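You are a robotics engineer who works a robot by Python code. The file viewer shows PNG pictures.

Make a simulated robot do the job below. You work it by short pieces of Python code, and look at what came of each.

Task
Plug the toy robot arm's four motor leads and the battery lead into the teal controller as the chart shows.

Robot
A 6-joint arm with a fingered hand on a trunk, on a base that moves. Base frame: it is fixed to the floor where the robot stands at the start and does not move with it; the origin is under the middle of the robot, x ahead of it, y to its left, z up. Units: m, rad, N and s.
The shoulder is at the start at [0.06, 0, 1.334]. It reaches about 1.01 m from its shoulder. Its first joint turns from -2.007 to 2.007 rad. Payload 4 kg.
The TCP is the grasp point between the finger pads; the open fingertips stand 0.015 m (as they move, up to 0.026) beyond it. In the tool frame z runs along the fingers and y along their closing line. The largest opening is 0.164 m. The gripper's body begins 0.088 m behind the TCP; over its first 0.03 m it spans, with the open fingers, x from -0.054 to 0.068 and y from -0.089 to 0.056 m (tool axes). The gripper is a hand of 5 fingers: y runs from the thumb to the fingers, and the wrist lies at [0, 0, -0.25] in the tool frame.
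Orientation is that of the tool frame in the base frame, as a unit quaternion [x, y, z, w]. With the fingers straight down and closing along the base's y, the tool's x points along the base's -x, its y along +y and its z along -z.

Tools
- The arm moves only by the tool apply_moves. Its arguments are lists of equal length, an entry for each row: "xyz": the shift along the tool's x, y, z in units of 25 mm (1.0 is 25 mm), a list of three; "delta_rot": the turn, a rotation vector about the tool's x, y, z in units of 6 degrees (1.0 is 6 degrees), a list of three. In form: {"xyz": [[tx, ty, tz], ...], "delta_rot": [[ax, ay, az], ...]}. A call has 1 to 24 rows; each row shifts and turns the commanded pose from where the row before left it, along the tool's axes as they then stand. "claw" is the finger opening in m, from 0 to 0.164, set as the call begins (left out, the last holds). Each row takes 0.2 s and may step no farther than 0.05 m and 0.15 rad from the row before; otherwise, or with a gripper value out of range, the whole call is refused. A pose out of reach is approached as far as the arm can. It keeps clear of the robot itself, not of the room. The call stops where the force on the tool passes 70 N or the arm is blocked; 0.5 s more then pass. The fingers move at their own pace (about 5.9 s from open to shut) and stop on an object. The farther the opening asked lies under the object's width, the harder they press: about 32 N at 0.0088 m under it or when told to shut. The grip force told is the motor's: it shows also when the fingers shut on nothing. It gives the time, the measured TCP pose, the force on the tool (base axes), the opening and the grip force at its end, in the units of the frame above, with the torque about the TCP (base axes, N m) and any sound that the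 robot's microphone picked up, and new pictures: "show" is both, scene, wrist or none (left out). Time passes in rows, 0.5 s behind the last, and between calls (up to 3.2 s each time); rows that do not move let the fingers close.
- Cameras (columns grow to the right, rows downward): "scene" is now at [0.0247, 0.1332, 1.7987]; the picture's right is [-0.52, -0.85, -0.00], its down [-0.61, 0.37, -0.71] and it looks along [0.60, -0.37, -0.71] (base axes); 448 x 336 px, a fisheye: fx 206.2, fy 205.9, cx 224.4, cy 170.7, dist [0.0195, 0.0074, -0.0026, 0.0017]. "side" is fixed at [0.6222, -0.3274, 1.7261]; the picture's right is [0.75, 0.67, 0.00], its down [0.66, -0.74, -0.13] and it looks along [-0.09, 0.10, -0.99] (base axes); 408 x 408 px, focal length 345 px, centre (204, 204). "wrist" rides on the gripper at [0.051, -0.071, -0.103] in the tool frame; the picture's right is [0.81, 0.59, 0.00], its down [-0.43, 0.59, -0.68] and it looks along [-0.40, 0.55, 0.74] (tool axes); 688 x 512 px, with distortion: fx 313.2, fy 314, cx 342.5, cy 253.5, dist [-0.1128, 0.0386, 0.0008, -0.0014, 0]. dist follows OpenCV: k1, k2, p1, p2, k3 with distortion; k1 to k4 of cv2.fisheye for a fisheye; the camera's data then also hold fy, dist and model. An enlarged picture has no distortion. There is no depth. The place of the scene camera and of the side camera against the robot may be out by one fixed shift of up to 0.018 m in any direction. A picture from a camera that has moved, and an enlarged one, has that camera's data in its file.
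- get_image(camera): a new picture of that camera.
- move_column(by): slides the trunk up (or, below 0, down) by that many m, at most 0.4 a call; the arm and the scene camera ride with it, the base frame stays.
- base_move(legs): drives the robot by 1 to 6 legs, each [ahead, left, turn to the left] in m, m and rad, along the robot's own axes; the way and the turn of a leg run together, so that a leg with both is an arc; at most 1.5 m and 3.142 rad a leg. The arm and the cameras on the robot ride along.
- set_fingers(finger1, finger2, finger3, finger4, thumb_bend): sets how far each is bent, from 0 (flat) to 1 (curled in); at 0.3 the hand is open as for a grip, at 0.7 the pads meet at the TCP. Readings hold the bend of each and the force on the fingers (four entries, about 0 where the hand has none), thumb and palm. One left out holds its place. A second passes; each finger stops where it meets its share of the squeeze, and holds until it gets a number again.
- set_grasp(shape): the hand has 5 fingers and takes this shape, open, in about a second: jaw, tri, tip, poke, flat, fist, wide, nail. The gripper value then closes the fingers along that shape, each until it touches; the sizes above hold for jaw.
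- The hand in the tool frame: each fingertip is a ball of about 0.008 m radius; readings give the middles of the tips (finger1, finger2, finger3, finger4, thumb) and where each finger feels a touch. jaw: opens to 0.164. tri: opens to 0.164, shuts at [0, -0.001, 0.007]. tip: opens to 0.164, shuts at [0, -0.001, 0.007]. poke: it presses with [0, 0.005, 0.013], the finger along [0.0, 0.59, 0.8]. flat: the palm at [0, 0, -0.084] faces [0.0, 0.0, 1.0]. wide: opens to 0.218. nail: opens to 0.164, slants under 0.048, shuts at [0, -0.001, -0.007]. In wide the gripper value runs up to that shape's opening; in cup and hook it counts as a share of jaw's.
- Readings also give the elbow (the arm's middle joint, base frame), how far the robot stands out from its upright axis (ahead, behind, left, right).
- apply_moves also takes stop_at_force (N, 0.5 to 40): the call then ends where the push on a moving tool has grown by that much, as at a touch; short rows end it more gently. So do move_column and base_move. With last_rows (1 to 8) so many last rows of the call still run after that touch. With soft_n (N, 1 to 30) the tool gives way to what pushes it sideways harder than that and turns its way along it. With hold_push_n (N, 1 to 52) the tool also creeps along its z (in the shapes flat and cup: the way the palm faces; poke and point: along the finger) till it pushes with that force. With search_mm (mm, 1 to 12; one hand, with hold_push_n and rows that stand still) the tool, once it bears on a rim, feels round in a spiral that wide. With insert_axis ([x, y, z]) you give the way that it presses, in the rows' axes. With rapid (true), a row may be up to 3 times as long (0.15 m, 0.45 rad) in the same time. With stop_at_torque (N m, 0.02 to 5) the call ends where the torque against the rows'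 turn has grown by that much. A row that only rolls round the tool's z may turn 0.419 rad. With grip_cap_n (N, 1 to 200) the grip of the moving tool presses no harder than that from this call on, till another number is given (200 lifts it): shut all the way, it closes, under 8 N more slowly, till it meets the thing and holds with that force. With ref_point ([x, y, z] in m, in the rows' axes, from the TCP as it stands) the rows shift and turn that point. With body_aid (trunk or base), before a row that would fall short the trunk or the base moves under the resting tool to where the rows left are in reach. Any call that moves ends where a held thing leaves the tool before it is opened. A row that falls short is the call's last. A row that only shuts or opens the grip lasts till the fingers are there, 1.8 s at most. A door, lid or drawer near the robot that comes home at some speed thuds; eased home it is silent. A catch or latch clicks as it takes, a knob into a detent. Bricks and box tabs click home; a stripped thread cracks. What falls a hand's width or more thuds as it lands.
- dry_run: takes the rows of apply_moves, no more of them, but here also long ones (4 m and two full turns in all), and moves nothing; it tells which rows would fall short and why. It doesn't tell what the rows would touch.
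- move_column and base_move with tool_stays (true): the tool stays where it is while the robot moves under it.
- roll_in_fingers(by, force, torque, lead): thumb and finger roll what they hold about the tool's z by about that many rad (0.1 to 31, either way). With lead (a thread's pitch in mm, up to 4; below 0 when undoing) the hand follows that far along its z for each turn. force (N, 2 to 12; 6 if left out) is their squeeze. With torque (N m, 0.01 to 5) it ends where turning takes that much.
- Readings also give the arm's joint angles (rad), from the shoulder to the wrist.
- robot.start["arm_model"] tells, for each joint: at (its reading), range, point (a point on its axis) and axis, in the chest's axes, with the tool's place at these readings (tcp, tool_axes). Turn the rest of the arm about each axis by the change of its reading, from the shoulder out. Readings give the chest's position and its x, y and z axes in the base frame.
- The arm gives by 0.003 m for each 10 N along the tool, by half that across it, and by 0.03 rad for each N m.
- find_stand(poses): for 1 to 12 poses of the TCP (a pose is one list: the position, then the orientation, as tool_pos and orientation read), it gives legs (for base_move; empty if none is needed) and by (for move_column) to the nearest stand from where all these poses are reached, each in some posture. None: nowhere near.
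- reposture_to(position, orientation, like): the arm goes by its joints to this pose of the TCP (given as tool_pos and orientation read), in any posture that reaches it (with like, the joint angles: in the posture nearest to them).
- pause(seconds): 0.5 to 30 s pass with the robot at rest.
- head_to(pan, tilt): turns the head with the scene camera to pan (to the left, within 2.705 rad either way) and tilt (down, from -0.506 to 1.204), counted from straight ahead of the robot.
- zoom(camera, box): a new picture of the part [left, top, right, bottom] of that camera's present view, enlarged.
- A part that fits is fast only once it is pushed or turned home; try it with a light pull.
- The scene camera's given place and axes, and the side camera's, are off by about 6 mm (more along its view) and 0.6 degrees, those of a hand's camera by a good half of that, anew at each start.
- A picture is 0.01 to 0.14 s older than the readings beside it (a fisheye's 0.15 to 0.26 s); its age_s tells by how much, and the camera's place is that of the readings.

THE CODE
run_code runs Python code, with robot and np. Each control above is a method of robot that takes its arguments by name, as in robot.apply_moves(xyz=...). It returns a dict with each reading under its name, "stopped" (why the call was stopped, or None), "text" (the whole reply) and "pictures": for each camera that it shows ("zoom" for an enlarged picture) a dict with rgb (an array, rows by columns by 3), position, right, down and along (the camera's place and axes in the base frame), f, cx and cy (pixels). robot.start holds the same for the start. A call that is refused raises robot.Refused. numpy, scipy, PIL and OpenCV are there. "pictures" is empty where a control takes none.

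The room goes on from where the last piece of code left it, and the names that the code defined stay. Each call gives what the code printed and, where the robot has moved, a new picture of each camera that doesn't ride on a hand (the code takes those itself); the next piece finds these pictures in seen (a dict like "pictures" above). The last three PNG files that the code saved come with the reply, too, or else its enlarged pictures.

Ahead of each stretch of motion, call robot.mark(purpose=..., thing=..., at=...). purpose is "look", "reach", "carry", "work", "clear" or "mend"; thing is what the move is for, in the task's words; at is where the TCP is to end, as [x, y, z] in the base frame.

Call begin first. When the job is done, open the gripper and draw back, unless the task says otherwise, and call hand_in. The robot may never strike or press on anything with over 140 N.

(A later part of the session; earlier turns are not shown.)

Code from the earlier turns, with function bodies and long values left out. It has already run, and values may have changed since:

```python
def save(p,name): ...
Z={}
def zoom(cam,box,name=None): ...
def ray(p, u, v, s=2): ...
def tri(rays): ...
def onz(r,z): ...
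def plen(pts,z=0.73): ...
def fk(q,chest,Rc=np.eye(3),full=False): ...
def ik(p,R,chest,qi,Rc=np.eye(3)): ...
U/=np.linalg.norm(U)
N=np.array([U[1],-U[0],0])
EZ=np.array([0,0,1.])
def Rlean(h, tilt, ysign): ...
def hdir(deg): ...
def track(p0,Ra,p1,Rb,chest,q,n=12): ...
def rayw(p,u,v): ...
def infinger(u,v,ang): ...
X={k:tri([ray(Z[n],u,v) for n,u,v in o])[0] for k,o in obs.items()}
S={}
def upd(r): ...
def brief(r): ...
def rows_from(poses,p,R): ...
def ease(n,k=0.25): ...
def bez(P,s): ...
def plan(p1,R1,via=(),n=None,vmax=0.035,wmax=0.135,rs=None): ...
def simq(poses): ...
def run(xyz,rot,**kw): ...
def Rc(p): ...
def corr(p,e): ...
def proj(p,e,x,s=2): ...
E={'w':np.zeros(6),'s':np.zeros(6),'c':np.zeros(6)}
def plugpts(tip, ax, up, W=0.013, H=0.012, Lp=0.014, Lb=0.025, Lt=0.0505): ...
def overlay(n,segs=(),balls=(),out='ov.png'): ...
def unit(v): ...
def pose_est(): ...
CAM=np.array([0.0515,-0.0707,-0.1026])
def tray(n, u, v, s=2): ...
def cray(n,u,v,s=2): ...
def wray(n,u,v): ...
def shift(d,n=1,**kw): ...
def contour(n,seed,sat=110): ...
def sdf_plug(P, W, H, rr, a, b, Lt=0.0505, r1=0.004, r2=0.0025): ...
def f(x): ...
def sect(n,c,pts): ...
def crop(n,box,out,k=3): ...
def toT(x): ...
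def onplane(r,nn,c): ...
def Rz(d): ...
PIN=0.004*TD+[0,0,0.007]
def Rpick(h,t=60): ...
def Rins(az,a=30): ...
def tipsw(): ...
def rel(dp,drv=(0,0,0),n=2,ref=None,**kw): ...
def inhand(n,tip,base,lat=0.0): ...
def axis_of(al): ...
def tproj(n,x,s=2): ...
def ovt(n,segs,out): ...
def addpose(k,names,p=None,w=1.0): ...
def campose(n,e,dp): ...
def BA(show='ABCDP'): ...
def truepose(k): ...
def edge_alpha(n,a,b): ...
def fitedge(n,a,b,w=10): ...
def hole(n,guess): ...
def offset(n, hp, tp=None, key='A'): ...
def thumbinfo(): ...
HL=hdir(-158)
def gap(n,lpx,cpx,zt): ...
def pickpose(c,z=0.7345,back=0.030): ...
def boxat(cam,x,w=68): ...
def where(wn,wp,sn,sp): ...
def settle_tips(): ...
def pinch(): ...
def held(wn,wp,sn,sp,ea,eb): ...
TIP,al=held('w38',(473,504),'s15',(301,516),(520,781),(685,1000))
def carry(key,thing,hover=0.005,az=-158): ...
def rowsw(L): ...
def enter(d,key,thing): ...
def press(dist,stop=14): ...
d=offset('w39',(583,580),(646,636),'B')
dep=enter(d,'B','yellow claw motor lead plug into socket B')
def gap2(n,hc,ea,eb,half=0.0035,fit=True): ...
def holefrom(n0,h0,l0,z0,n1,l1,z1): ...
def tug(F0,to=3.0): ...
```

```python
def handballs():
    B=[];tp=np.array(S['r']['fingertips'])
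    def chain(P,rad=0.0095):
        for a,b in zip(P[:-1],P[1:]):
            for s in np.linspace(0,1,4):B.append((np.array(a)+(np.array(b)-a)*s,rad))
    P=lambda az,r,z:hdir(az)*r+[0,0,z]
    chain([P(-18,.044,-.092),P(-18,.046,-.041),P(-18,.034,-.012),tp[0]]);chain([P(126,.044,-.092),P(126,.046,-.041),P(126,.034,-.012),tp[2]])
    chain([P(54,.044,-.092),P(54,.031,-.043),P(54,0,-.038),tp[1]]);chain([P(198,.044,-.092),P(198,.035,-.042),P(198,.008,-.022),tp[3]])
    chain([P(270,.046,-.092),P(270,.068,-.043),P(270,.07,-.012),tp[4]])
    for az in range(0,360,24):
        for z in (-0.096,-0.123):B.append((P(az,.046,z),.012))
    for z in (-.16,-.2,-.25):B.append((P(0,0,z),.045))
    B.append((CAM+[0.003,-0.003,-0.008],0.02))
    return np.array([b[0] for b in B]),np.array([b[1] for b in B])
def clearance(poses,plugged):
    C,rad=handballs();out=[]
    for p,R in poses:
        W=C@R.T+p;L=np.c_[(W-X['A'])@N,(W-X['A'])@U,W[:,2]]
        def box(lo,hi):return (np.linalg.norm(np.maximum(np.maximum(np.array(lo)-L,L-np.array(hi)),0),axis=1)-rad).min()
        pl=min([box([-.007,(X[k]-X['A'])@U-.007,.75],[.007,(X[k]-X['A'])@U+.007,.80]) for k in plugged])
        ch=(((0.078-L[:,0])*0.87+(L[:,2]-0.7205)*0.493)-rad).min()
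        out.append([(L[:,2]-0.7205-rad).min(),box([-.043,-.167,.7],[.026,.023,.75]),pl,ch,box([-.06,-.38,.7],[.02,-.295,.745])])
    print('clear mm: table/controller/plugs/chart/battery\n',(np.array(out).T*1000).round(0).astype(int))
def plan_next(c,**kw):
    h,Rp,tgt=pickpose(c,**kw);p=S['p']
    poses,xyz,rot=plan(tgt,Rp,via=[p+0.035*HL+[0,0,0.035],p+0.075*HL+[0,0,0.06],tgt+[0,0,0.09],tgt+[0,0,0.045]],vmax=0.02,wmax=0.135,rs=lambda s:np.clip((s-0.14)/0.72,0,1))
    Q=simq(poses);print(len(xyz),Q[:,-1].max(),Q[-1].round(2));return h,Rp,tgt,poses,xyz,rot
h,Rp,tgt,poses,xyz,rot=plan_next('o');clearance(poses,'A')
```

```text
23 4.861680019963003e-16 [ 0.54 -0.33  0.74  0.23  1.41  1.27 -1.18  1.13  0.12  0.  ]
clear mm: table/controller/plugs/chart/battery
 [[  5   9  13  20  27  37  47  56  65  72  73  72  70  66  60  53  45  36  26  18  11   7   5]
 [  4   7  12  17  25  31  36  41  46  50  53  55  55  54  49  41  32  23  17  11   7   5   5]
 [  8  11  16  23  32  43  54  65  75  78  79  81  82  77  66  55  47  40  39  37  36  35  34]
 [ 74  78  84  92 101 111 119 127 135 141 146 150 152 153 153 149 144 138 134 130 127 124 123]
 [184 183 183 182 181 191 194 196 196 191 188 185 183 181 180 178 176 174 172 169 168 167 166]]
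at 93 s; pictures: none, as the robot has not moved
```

```python
def release_and_go(c,last,thing,**kw):
    global h,Rp,tgt
    robot.mark(purpose='clear',thing=last,at=(S['p']+0.03*HL+[0,0,0.03]).tolist())
    r=upd(robot.set_fingers(finger1=0.648,finger3=0.648));brief(r);pose_est()
    assert max(r['finger forces'])<0.6
    h,Rp,tgt,poses,xyz,rot=plan_next(c,**kw)
    robot.mark(purpose='reach',thing=thing,at=(tgt-[0,0,0.006]).tolist())
    r=run(xyz,rot);print(tgt,pose_est())
release_and_go('o','yellow claw motor lead plug','orange turntable motor lead plug',back=0.031)
zoom('wrist',[260,130,400,250],'w43');zoom('side',boxat('side',tgt),'s16');save(S['w'],'w.png')
```

```text
t 93.8 stopped: None pos [ 0.6566 -0.292   0.7668] F [0.03, 0.37, -0.44] T [0.0, 0.01, 0.02] 
  bend [0.64, 1.0, 0.64, 0.87, 0.43] ff [0.1, 0.1, 0.0, 0.0, 0.0, 0.0] q [0.634, 1.171, 0.0, 1.436, 1.216, 0.525, -1.473] 
  tips [[0.0197, -0.0079, 0.0062], [-0.0118, -0.0175, -0.0478], [-0.013, 0.0161, 0.0069], [0.0139, 0.0048, -0.0213], [-0.0001, -0.0613, 0.006]]
23 6.500546506607039e-16 [ 0.54 -0.33  0.74  0.23  1.41  1.27 -1.18  1.13  0.12  0.  ]
t 98.9 stopped: None pos [ 0.5413 -0.3245  0.7416] F [-1.4, 0.3, 1.1] T [0.02, -0.06, 0.08] 
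  bend [0.64, 1.0, 0.64, 0.87, 0.43] ff [0.0, 0.0, 2.1, 0.1, 0.0, 0.0] q [0.227, 1.408, 0.0, 1.274, -1.183, 1.124, 0.122] 
  tips [[0.0188, -0.0072, 0.0074], [-0.0118, -0.0182, -0.0487], [-0.0109, 0.0183, 0.0077], [0.0139, 0.0048, -0.0213], [-0.0001, -0.0613, 0.006]]
[ 0.5414 -0.3258  0.7416] (array([ 0.5413, -0.3245,  0.7416]), array([ 0.5405, -0.3235,  0.7418]), array([ 0.539, -0.323,  0.741]))
at 99 s; pictures: scene, side, w43.png, s16.png, w.png
```

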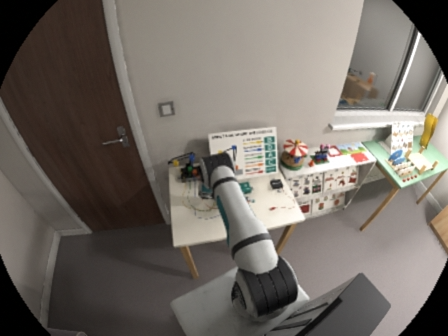

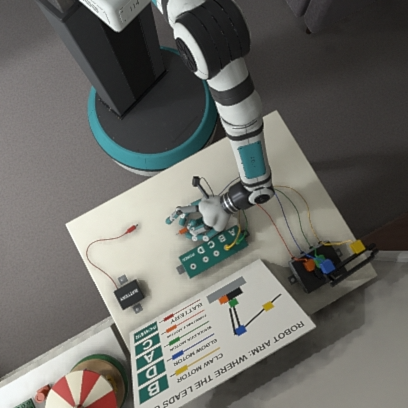

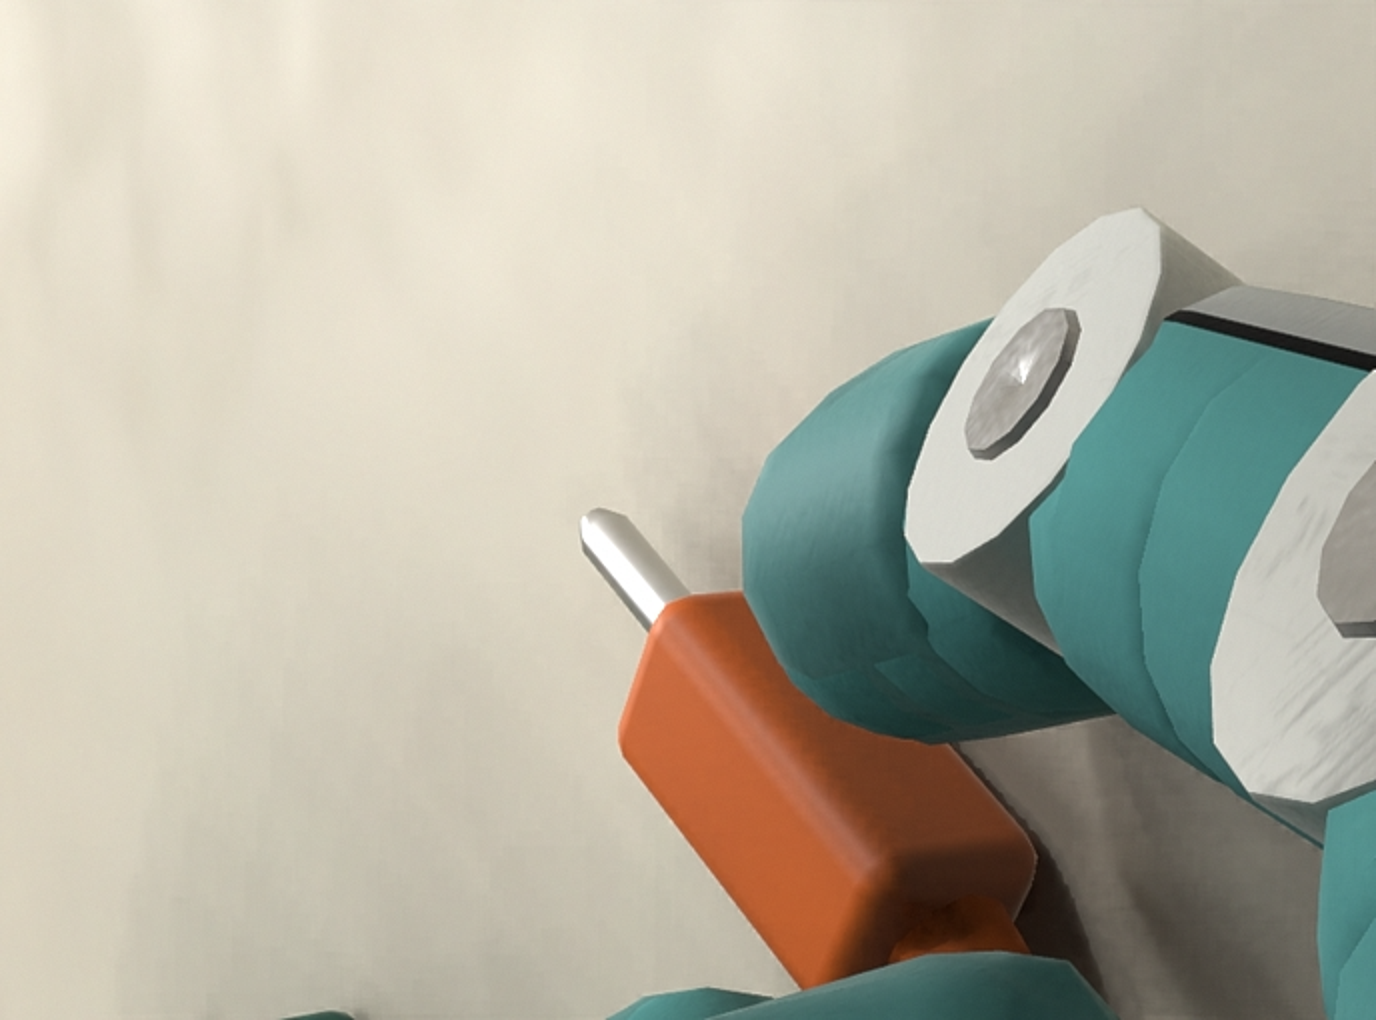

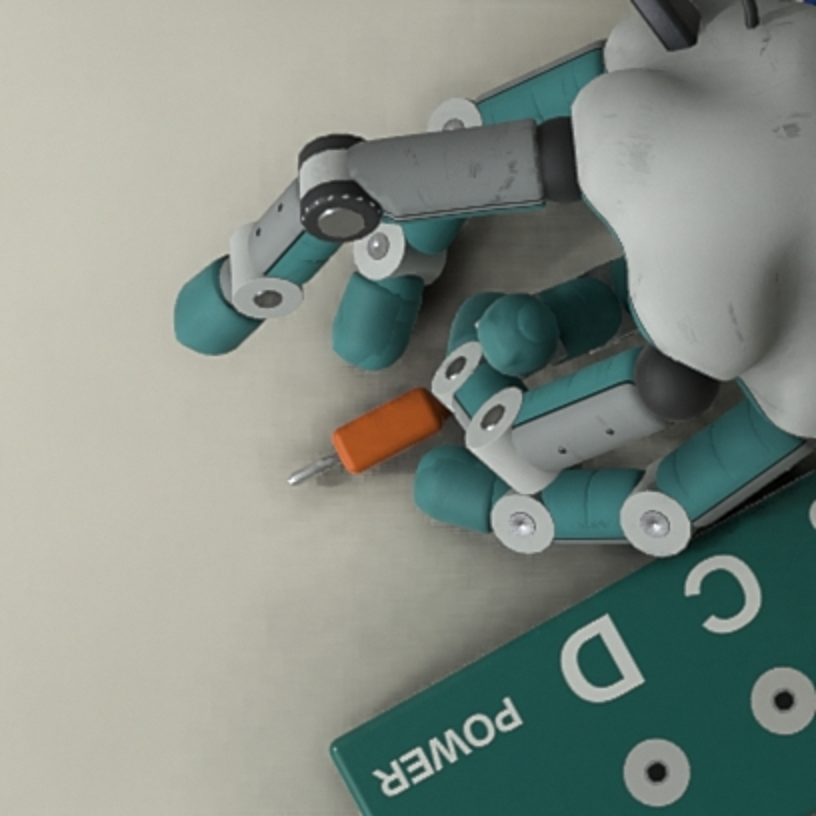

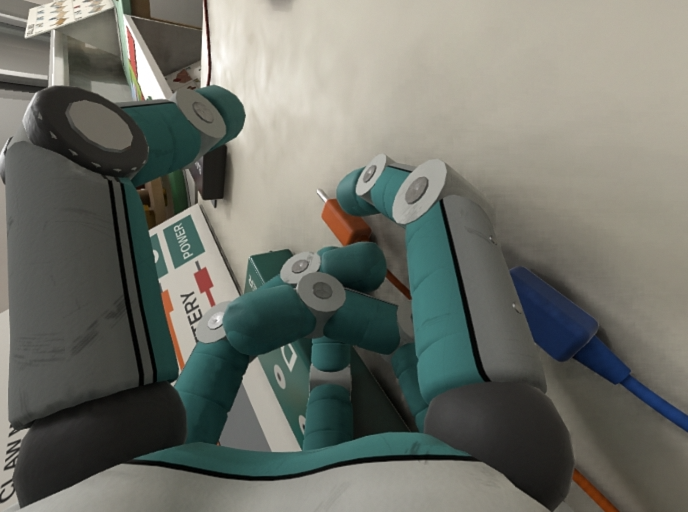

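```python
print(S['r'].get('touch'));dl=where('w43',(589,514),'s16',(289,483))
r=upd(robot.set_fingers(finger1=0.66,finger3=0.66));brief(r);print(r.get('touch'));pose_est();tipsw()
zoom('side',boxat('side',tgt),'s17')
```

```text
[None, None, [-0.0365, 0.0482, -0.0394], None, None]
[ 0.5289 -0.3588  0.7251] [np.float64(0.1), np.float64(0.1)] lat -1.8 along -33.1 up -9.2
t 99.8 stopped: None pos [ 0.5412 -0.3245  0.742 ] F [-0.51, 0.07, 0.21] T [0.05, 0.0, -0.03] 
  bend [0.66, 1.0, 0.67, 0.87, 0.43] ff [0.0, 0.1, 0.0, 0.0, 0.1, 0.0] q [0.227, 1.408, 0.0, 1.271, -1.18, 1.127, 0.119] 
  tips [[0.0148, -0.0051, 0.0059], [-0.0118, -0.0182, -0.0487], [-0.0084, 0.0118, 0.0062], [0.0139, 0.0048, -0.0213], [-0.0001, -0.0613, 0.006]]
None
   along 1.2 lat 15.0 up 0.1
   along 33.2 lat 1.2 up 51.5
   along 1.0 lat -13.7 up -0.1
   along 28.2 lat 8.4 up 8.4
   along -28.0 lat 36.0 up 45.8
at 100 s; pictures: scene, side, s17.png
```

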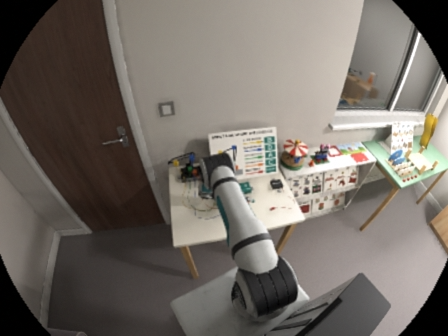

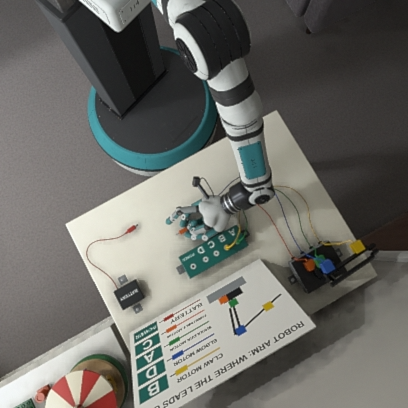

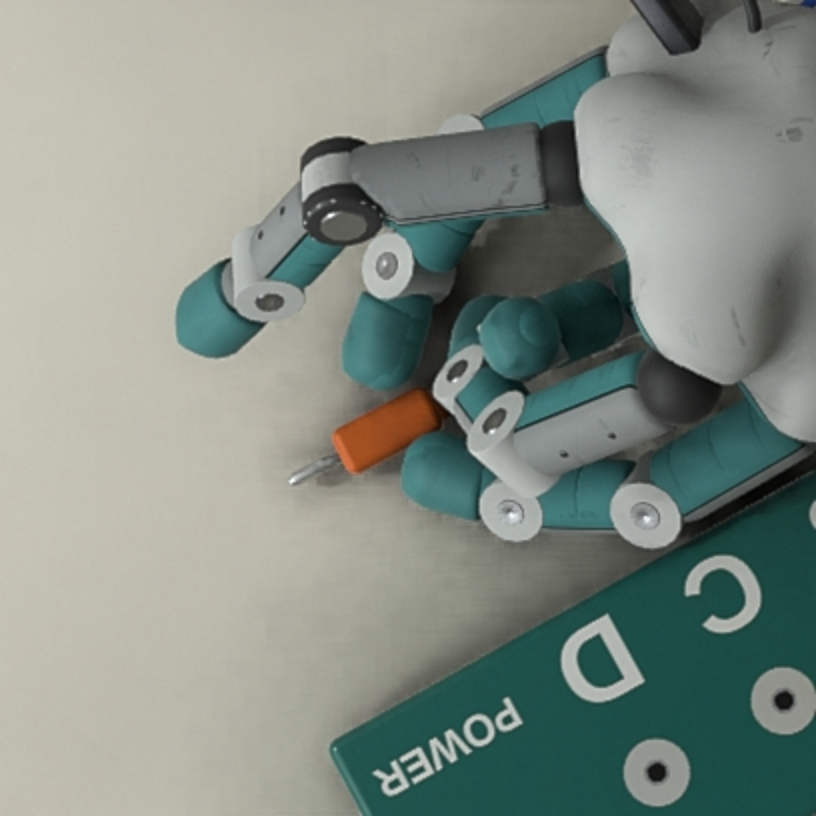

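```python
def lower_tips(dxy,zc=0.7268):
    dz=zc-(S['p']+S['R']@PIN)[2];n=9
    xyz=rowsw([np.array(dxy)/3+[0,0,dz/n]]*3+[[0,0,dz/n]]*(n-3))
    r=run(xyz,[[0,0,0]]*n,stop_at_force=4.5);print(r.get('touch'));pose_est();print('pinch z',(S['p']+S['R']@PIN)[2]);tipsw();return r
r=lower_tips(-0.0027*h);zoom('wrist',[260,130,400,250],'w44')
if min(r['finger forces'][0],r['finger forces'][2])>0.8:
    r=pinch();zoom('wrist',[260,130,400,250],'w45');zoom('side',boxat('side',tgt),'s18')
```

```text
t 102.1 stopped: None pos [ 0.5419 -0.3269  0.7354] F [0.6, -0.5, 2.6] T [0.02, 0.0, 0.03] 
  bend [0.66, 1.0, 0.66, 0.87, 0.43] ff [0.9, 0.0, 1.1, 0.1, 0.0, 0.0] q [0.23, 1.428, 0.0, 1.25, -1.183, 1.126, 0.117] 
  tips [[0.0148, -0.0051, 0.0059], [-0.0118, -0.0182, -0.0487], [-0.0084, 0.0118, 0.0062], [0.0139, 0.0048, -0.0213], [-0.0001, -0.0613, 0.006]]
[[0.0147, -0.0004, 0.0166], None, [-0.0051, 0.014, 0.0161], None, None]
pinch z 0.7282827655112893
   along 1.2 lat 15.0 up 0.1
   along 33.2 lat 1.2 up 51.5
   along 1.0 lat -13.7 up -0.1
   along 28.2 lat 8.4 up 8.4
   along -28.0 lat 36.0 up 45.8
t 103.1 stopped: None pos [ 0.542  -0.3267  0.7356] F [0.43, 0.63, 3.82] T [-0.02, 0.01, 0.01] 
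  bend [0.67, 1.0, 0.67, 0.87, 0.43] ff [5.7, 0.0, 5.6, 0.0, 0.0, 0.0] q [0.23, 1.429, 0.0, 1.248, -1.183, 1.126, 0.117] 
  tips [[0.0123, -0.0049, 0.0084], [-0.0118, -0.0182, -0.0487], [-0.0072, 0.0086, 0.0077], [0.0139, 0.0048, -0.0213], [-0.0001, -0.0613, 0.006]]
t 104.0 stopped: None pos [ 0.5421 -0.3265  0.7342] F [0.77, 0.95, 2.39] T [0.07, -0.04, -0.02] 
  bend [0.69, 1.0, 0.68, 0.87, 0.43] ff [9.4, 0.1, 9.4, 0.1, 0.0, 0.0] q [0.232, 1.429, 0.0, 1.25, -1.182, 1.122, 0.117] 
  tips [[0.0093, -0.005, 0.0072], [-0.0118, -0.0182, -0.0487], [-0.009, 0.0078, 0.0072], [0.0139, 0.0048, -0.0213], [-0.0001, -0.0613, 0.006]]
[[0.0063, -0.0015, 0.0071], None, [-0.0037, 0.0049, 0.0074], None, None]
   along -1.6 lat 10.5 up 2.1
   along 33.1 lat 1.2 up 51.6
   along -1.8 lat -11.9 up 2.4
   along 28.2 lat 8.4 up 8.5
   along -28.1 lat 36.0 up 45.7
at 105 s; pictures: scene, side, w44.png, w45.png, s18.png
```

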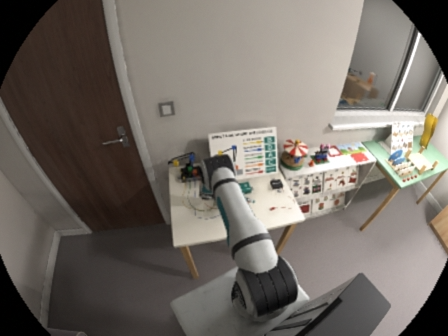

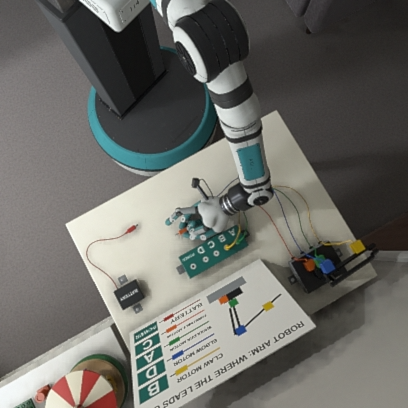

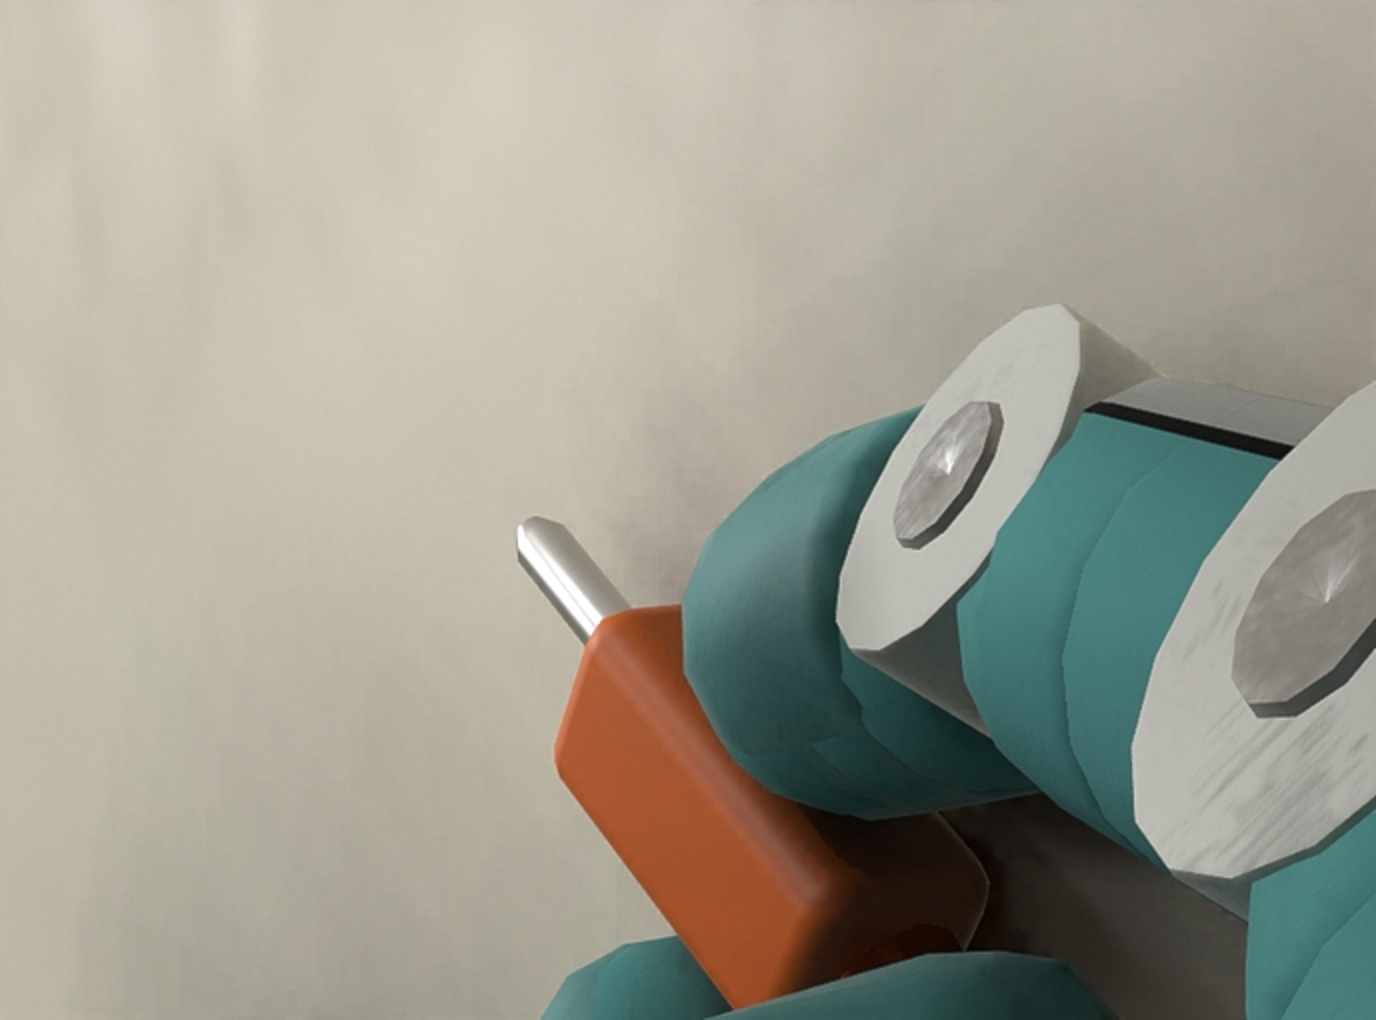

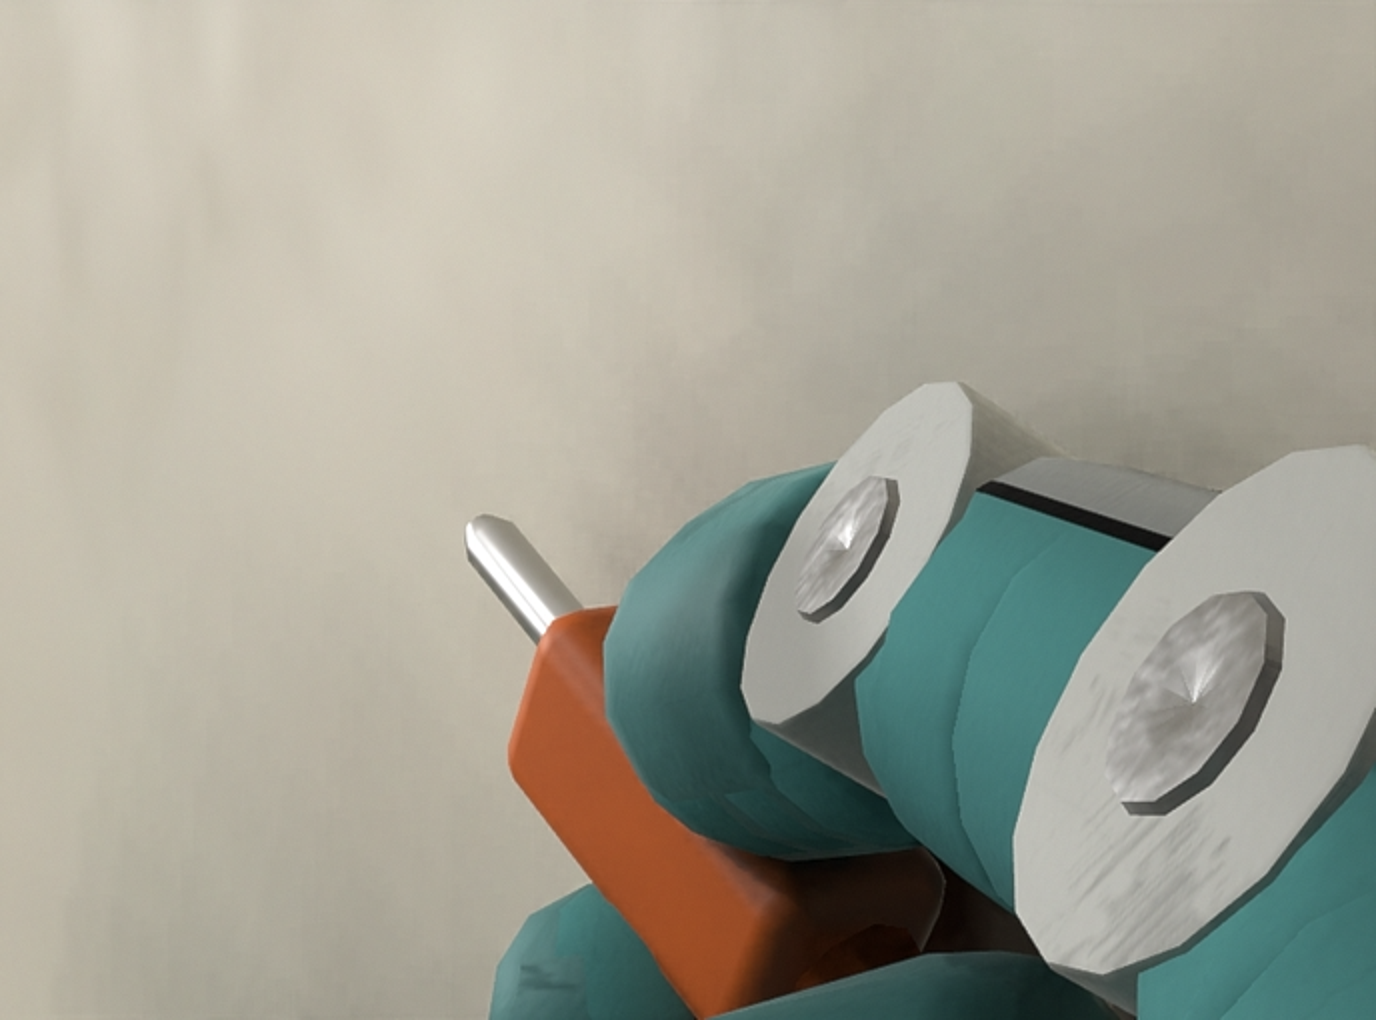

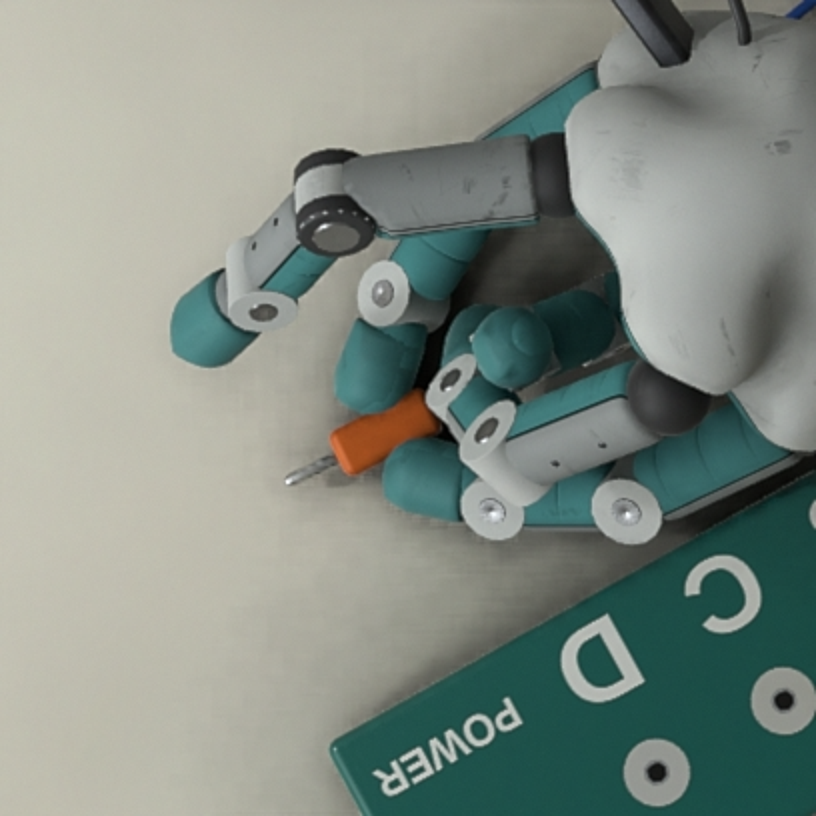

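```python
TIP,al=held('w45',(474,521),'s18',(286,484),(523,792),(682,997));print(TIP)
def plan_carry(key,hover=0.005,az=-158):
    Ri=Rins(az,al);tgt=X[key]+[0,0,hover]-Ri@TIP
    poses,xyz,rot=plan(tgt,Ri,via=[S['p']+[0,0,0.09]-0.004*N,tgt+0.07*HL+[0,0,0.04],tgt+[0,0,0.025]],vmax=0.018,wmax=0.125,rs=lambda s:np.clip((s-0.08)/0.80,0,1))
    Q=simq(poses);print(len(xyz),Q[:,-1].max(),np.abs(Q[:,7]).max());print(np.array([[(p+R@TIP-X[key])@N,(p+R@TIP-X[key])@U,(p+R@TIP)[2]] for p,R in poses[-14:]]).round(3).T)
    return tgt,poses,xyz,rot
tgt,poses,xyz,rot=plan_carry('C');clearance(poses,'AB')
```

```text
tip [-0.0081 -0.0104  0.0335] [np.float64(0.1), np.float64(0.1)] lat -0.0003942361062801786 alpha 34.89222542215871
[-0.0079 -0.0106  0.0329]
23 4.2031738605967293e-16 1.1240665158438592
[[-0.073 -0.064 -0.056 -0.047 -0.038 -0.029 -0.021 -0.014 -0.007 -0.003 -0.001 -0.    -0.     0.   ]
 [-0.061 -0.056 -0.05  -0.043 -0.035 -0.028 -0.02  -0.013 -0.006 -0.002 -0.001 -0.    -0.     0.   ]
 [ 0.787  0.787  0.786  0.784  0.781  0.778  0.775  0.772  0.768  0.764  0.761  0.758  0.756  0.755]]
clear mm: table/controller/plugs/chart/battery
 [[  3   9  19  29  40  51  59  66  71  74  76  78  74  68  61  55  48  41  36  32  29  27  26]
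 [  5   6  10  18  26  36  44  48  49  50  51  51  49  47  46  40  30  21  14  11   9   7   7]
 [ 34  35  35  37  39  44  51  57  63  62  61  61  58  49  40  31  23  16  12  10   9   8   8]
 [122 125 129 134 140 145 147 147 145 142 137 132 127 121 115 108 103  97  92  89  87  86  85]
 [166 167 169 171 172 173 173 173 173 173 174 176 179 183 187 184 181 175 169 168 167 166 166]]
at 105 s; pictures: none, as the robot has not moved
```

```python
def do_carry(key,thing,n):
    robot.mark(purpose='carry',thing=thing,at=tgt.tolist())
    r=run(xyz,rot);pose_est();print('tip-socket',(S['p']+S['R']@TIP-X[key])*1000);thumbinfo()
    zoom('wrist',[265,145,350,215],n);zoom('scene',[205,170,255,208],'c5');save(S['w'],'w.png')
    print(tproj(n,TIP),tproj(n,toT(X[key])))
do_carry('C','orange turntable motor lead plug to socket C','w46')
```

```text
t 110.4 stopped: None pos [ 0.6458 -0.3246  0.7892] F [0.4, 0.0, 0.9] T [-0.01, 0.0, -0.03] 
  bend [0.69, 1.0, 0.68, 0.87, 0.43] ff [9.2, 0.1, 9.2, 0.0, 0.1, 0.1] q [0.696, 1.14, 0.0, 1.433, 1.171, 0.579, -1.468] 
  tips [[0.0093, -0.005, 0.0072], [-0.0118, -0.0182, -0.0487], [-0.009, 0.0078, 0.0072], [0.0139, 0.0048, -0.0213], [-0.0001, -0.0613, 0.006]]
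tip-socket [ 0.7976 -2.2611  4.4615]
thumb n -56.7 z-table 35.4
[646.0692 664.341 ] [602.1746 531.4734]
at 110 s; pictures: scene, side, w46.png, c5.png, w.png
```

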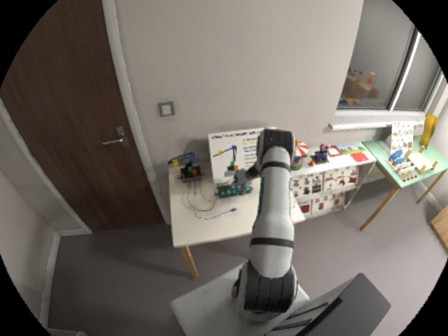

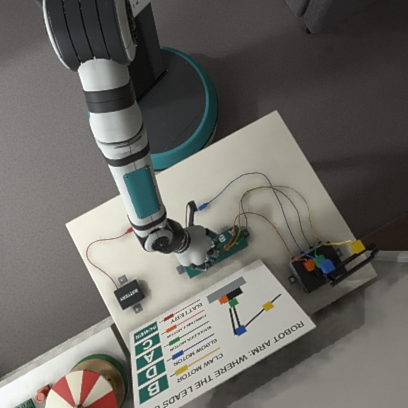

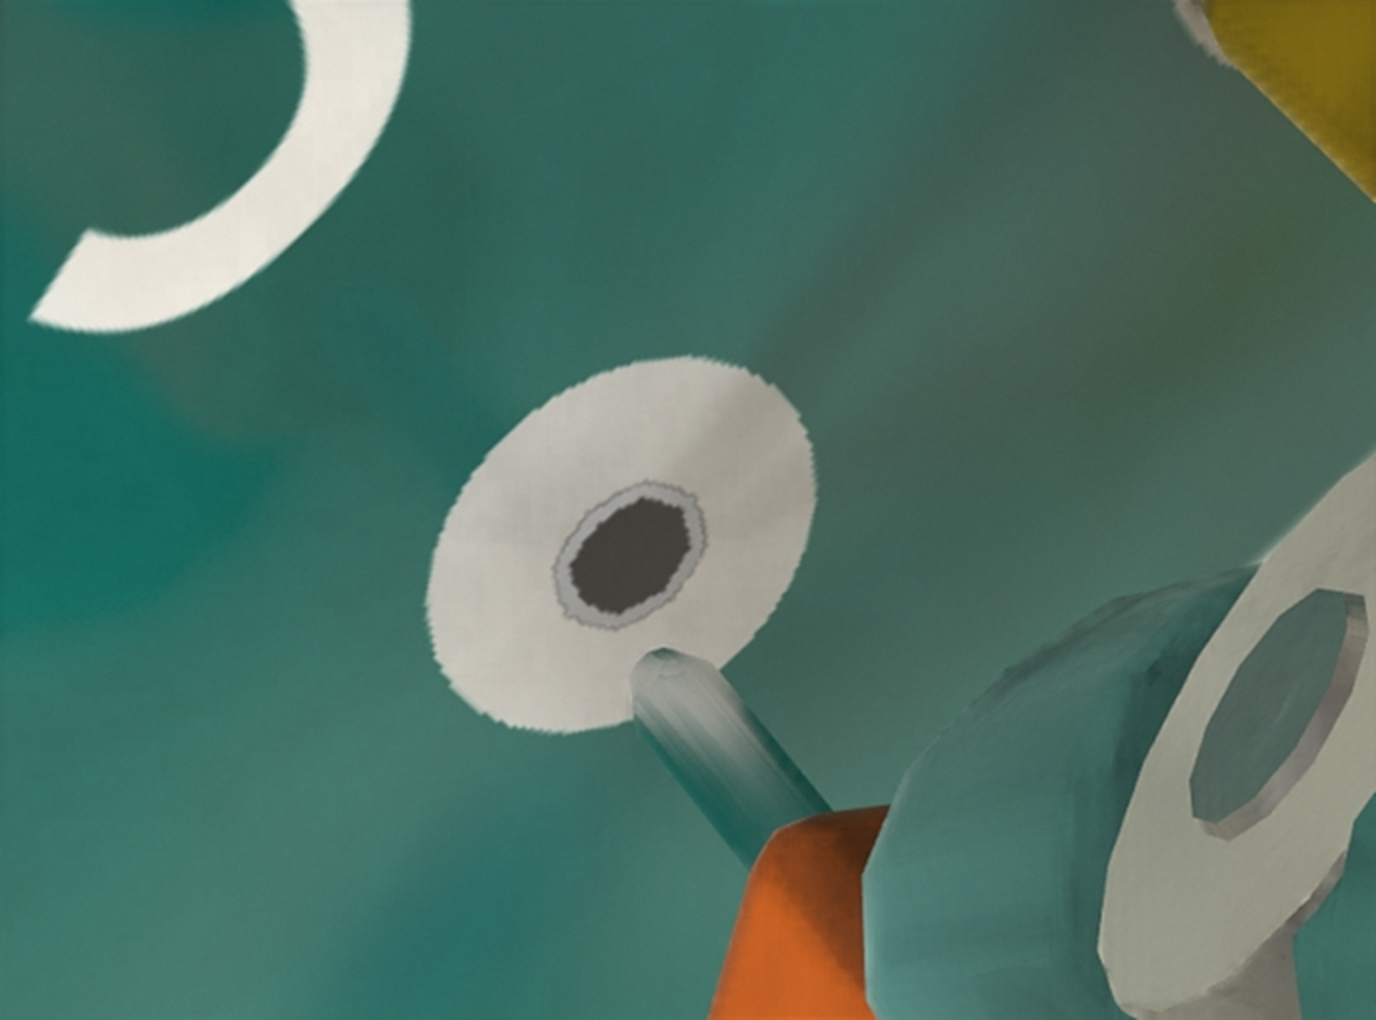

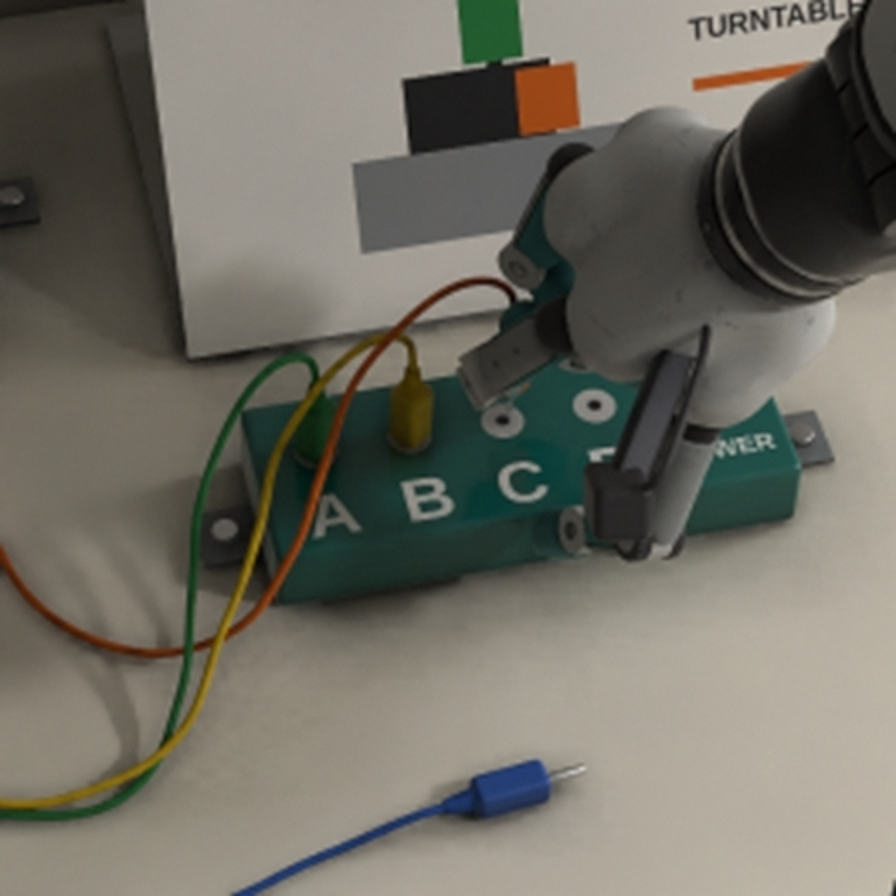

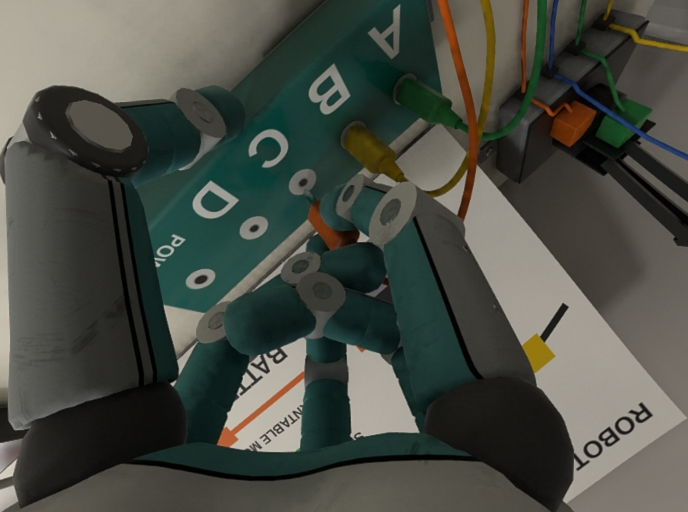

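```python
d=offset('w46',(630,555),(652,657),'C')
dep=enter(d,'C','orange turntable motor lead plug into socket C');zoom('wrist',[265,145,350,215],'w47');z47=S['p'][2]
if dep>0.0028:
    r=press(0.0215-dep);zoom('wrist',[275,160,360,230],'w48')
```

```text
tip-socket (by z) [-0.498  -1.6255  4.0896] (by depth) [ 0.367  -1.9758  3.2087] (pose only) [ 1.2173 -2.0912  4.0896]
t 113.0 stopped: stopped in row 9: the force on the tool changed by as much as was asked; the commanded pose now lies on the row's line, as far along as the tool got pos [ 0.6451 -0.3224  0.7803] F [-0.3, 0.5, 0.8] T [0.0, -0.02, 0.0] 
  bend [0.69, 1.0, 0.68, 0.87, 0.43] ff [9.7, 0.0, 9.7, 0.0, 0.0, 0.1] q [0.695, 1.159, 0.0, 1.426, 1.187, 0.574, -1.485] 
  tips [[0.0093, -0.005, 0.0072], [-0.0118, -0.0182, -0.0487], [-0.009, 0.0078, 0.0072], [0.0139, 0.0048, -0.0213], [-0.0001, -0.0613, 0.006]]
depth 4.5737377408792135
t 116.3 stopped: None pos [ 0.6418 -0.323   0.7662] F [-1.34, 1.2, 10.79] T [0.06, -0.08, 0.01] 
  bend [0.68, 1.0, 0.68, 0.87, 0.43] ff [12.3, 0.0, 10.7, 0.0, 0.0, 0.0] q [0.696, 1.192, 0.0, 1.401, 1.206, 0.572, -1.51] 
  tips [[0.0106, -0.0028, 0.0073], [-0.0118, -0.0182, -0.0487], [-0.0067, 0.0095, 0.0057], [0.0139, 0.0048, -0.0213], [-0.0001, -0.0613, 0.006]]
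z 0.7673047368771851 None
thumb n -59.2 z-table 13.3
at 116 s; pictures: scene, side, w47.png, w48.png
```

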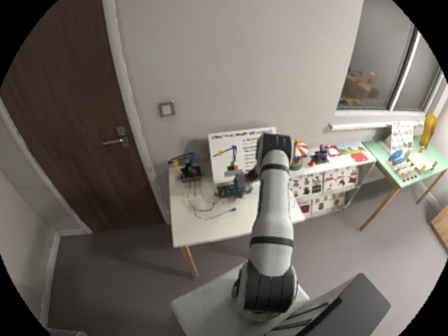

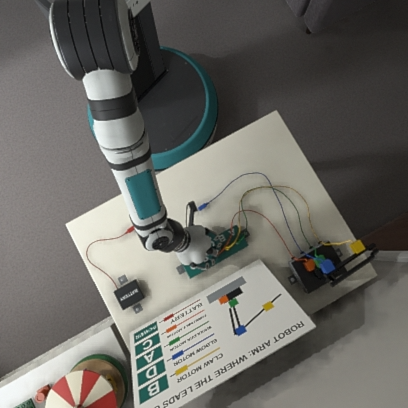

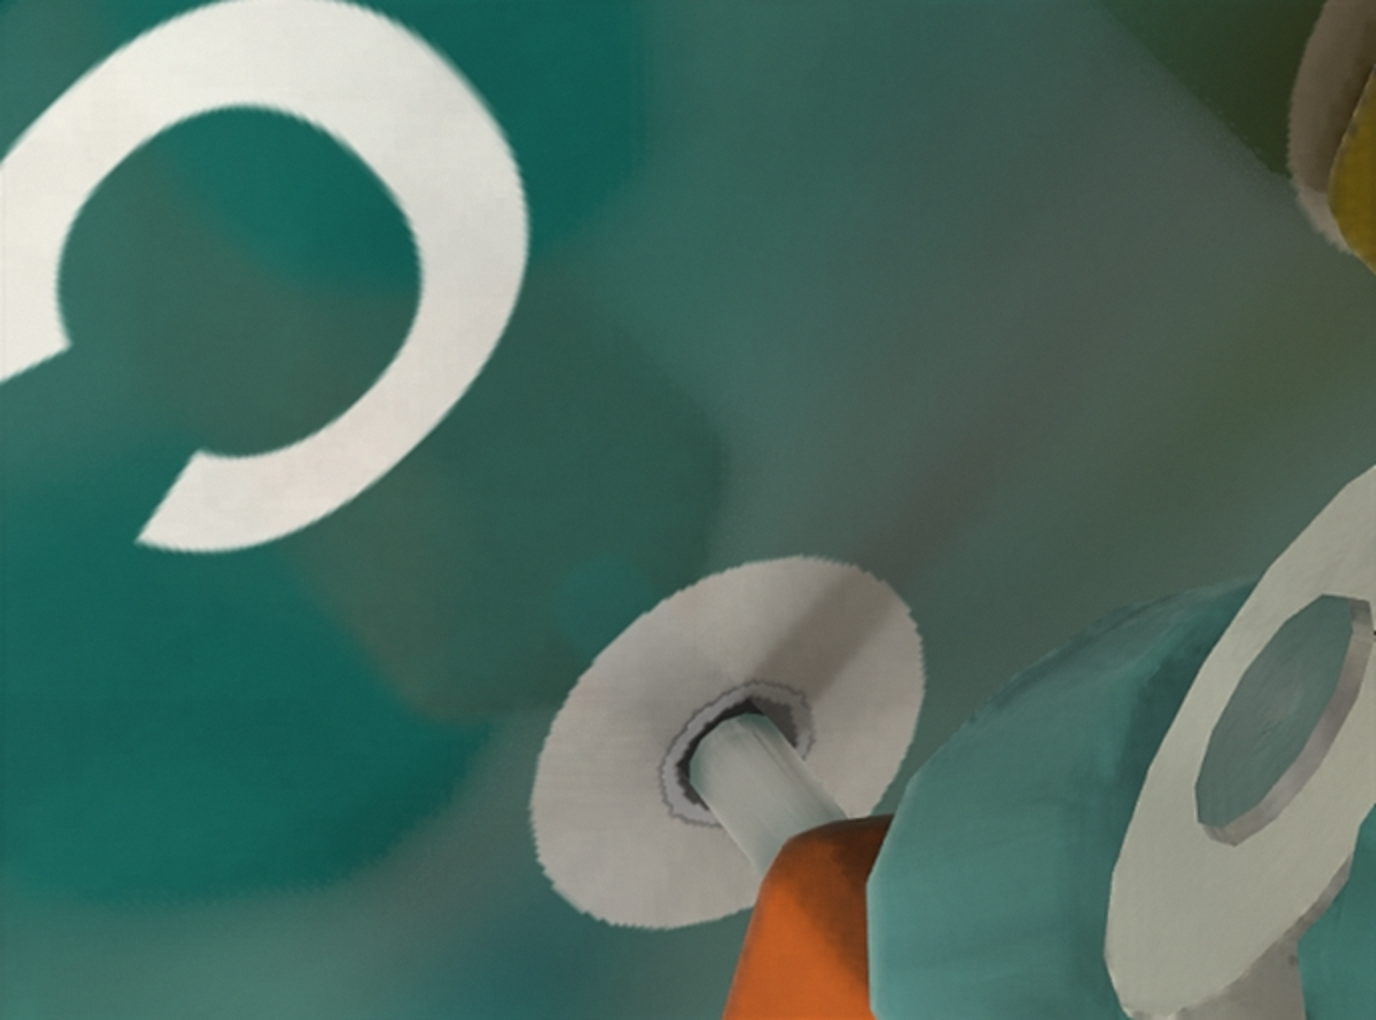

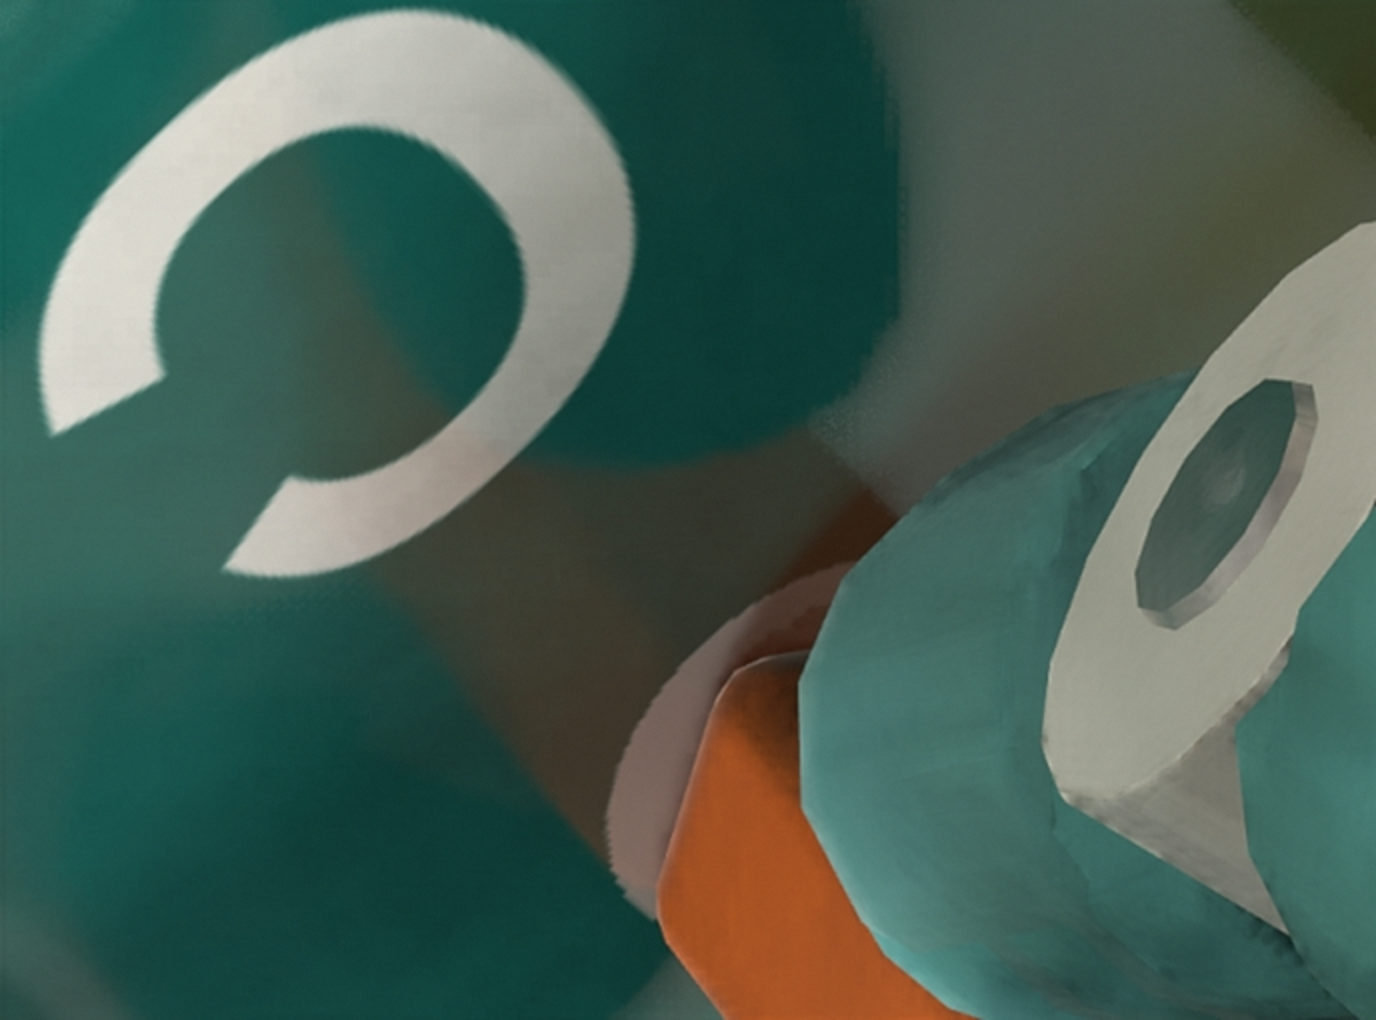

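```python
def gap2(n,hc,ea,eb,half=0.0035,fit=True):
    up=S['R'].T@EZ
    if fit:ea,eb=fitedge(n,ea,eb,5)
    o,d1=tray(n,*ea);_,d2=tray(n,*eb);nn=unit(np.cross(d1,d2));nn*=np.sign(nn@up)
    e=unit(np.cross(nn,up));fw=np.cross(up,e);fw*=np.sign((o-hc)@fw)
    g=(0.002-(hc+fw*half+up*0.002-o)@nn)/(up@nn);print(n,'gap mm %.2f'%(g*1000),'hole px',tproj(n,hc));return g
g=gap2('w48',holefrom('w47',(736,753),(135,542),z47,'w48',(222,569),S['p'][2]),(666,862),(708,724))
if g<0.0001:
    r=tug(10.8,3.5);zoom('wrist',[275,160,360,230],'w49');zoom('side',boxat('side',X['b_tail']),'s19')
    print([proj(Z['s19'],E['s'],X[k])[0] for k in ['b_tip','b_tail']])
```

```text
w48 gap mm -0.73 hole px [818.7003 755.0035]
t 118.8 stopped: None pos [ 0.6445 -0.3224  0.7702] F [1.42, 0.5, -2.68] T [-0.01, 0.01, 0.0] 
  bend [0.69, 1.0, 0.68, 0.87, 0.43] ff [7.7, 0.0, 7.8, 0.1, 0.0, 0.0] q [0.695, 1.18, 0.0, 1.414, 1.199, 0.571, -1.501] 
  tips [[0.0102, -0.0051, 0.0063], [-0.0118, -0.0182, -0.0487], [-0.0082, 0.0091, 0.007], [0.0139, 0.0048, -0.0213], [-0.0001, -0.0613, 0.006]]
[array([249.2416, 529.273 ]), array([417.6629, 414.2938])]
at 119 s; pictures: scene, side, w49.png, s19.png
```

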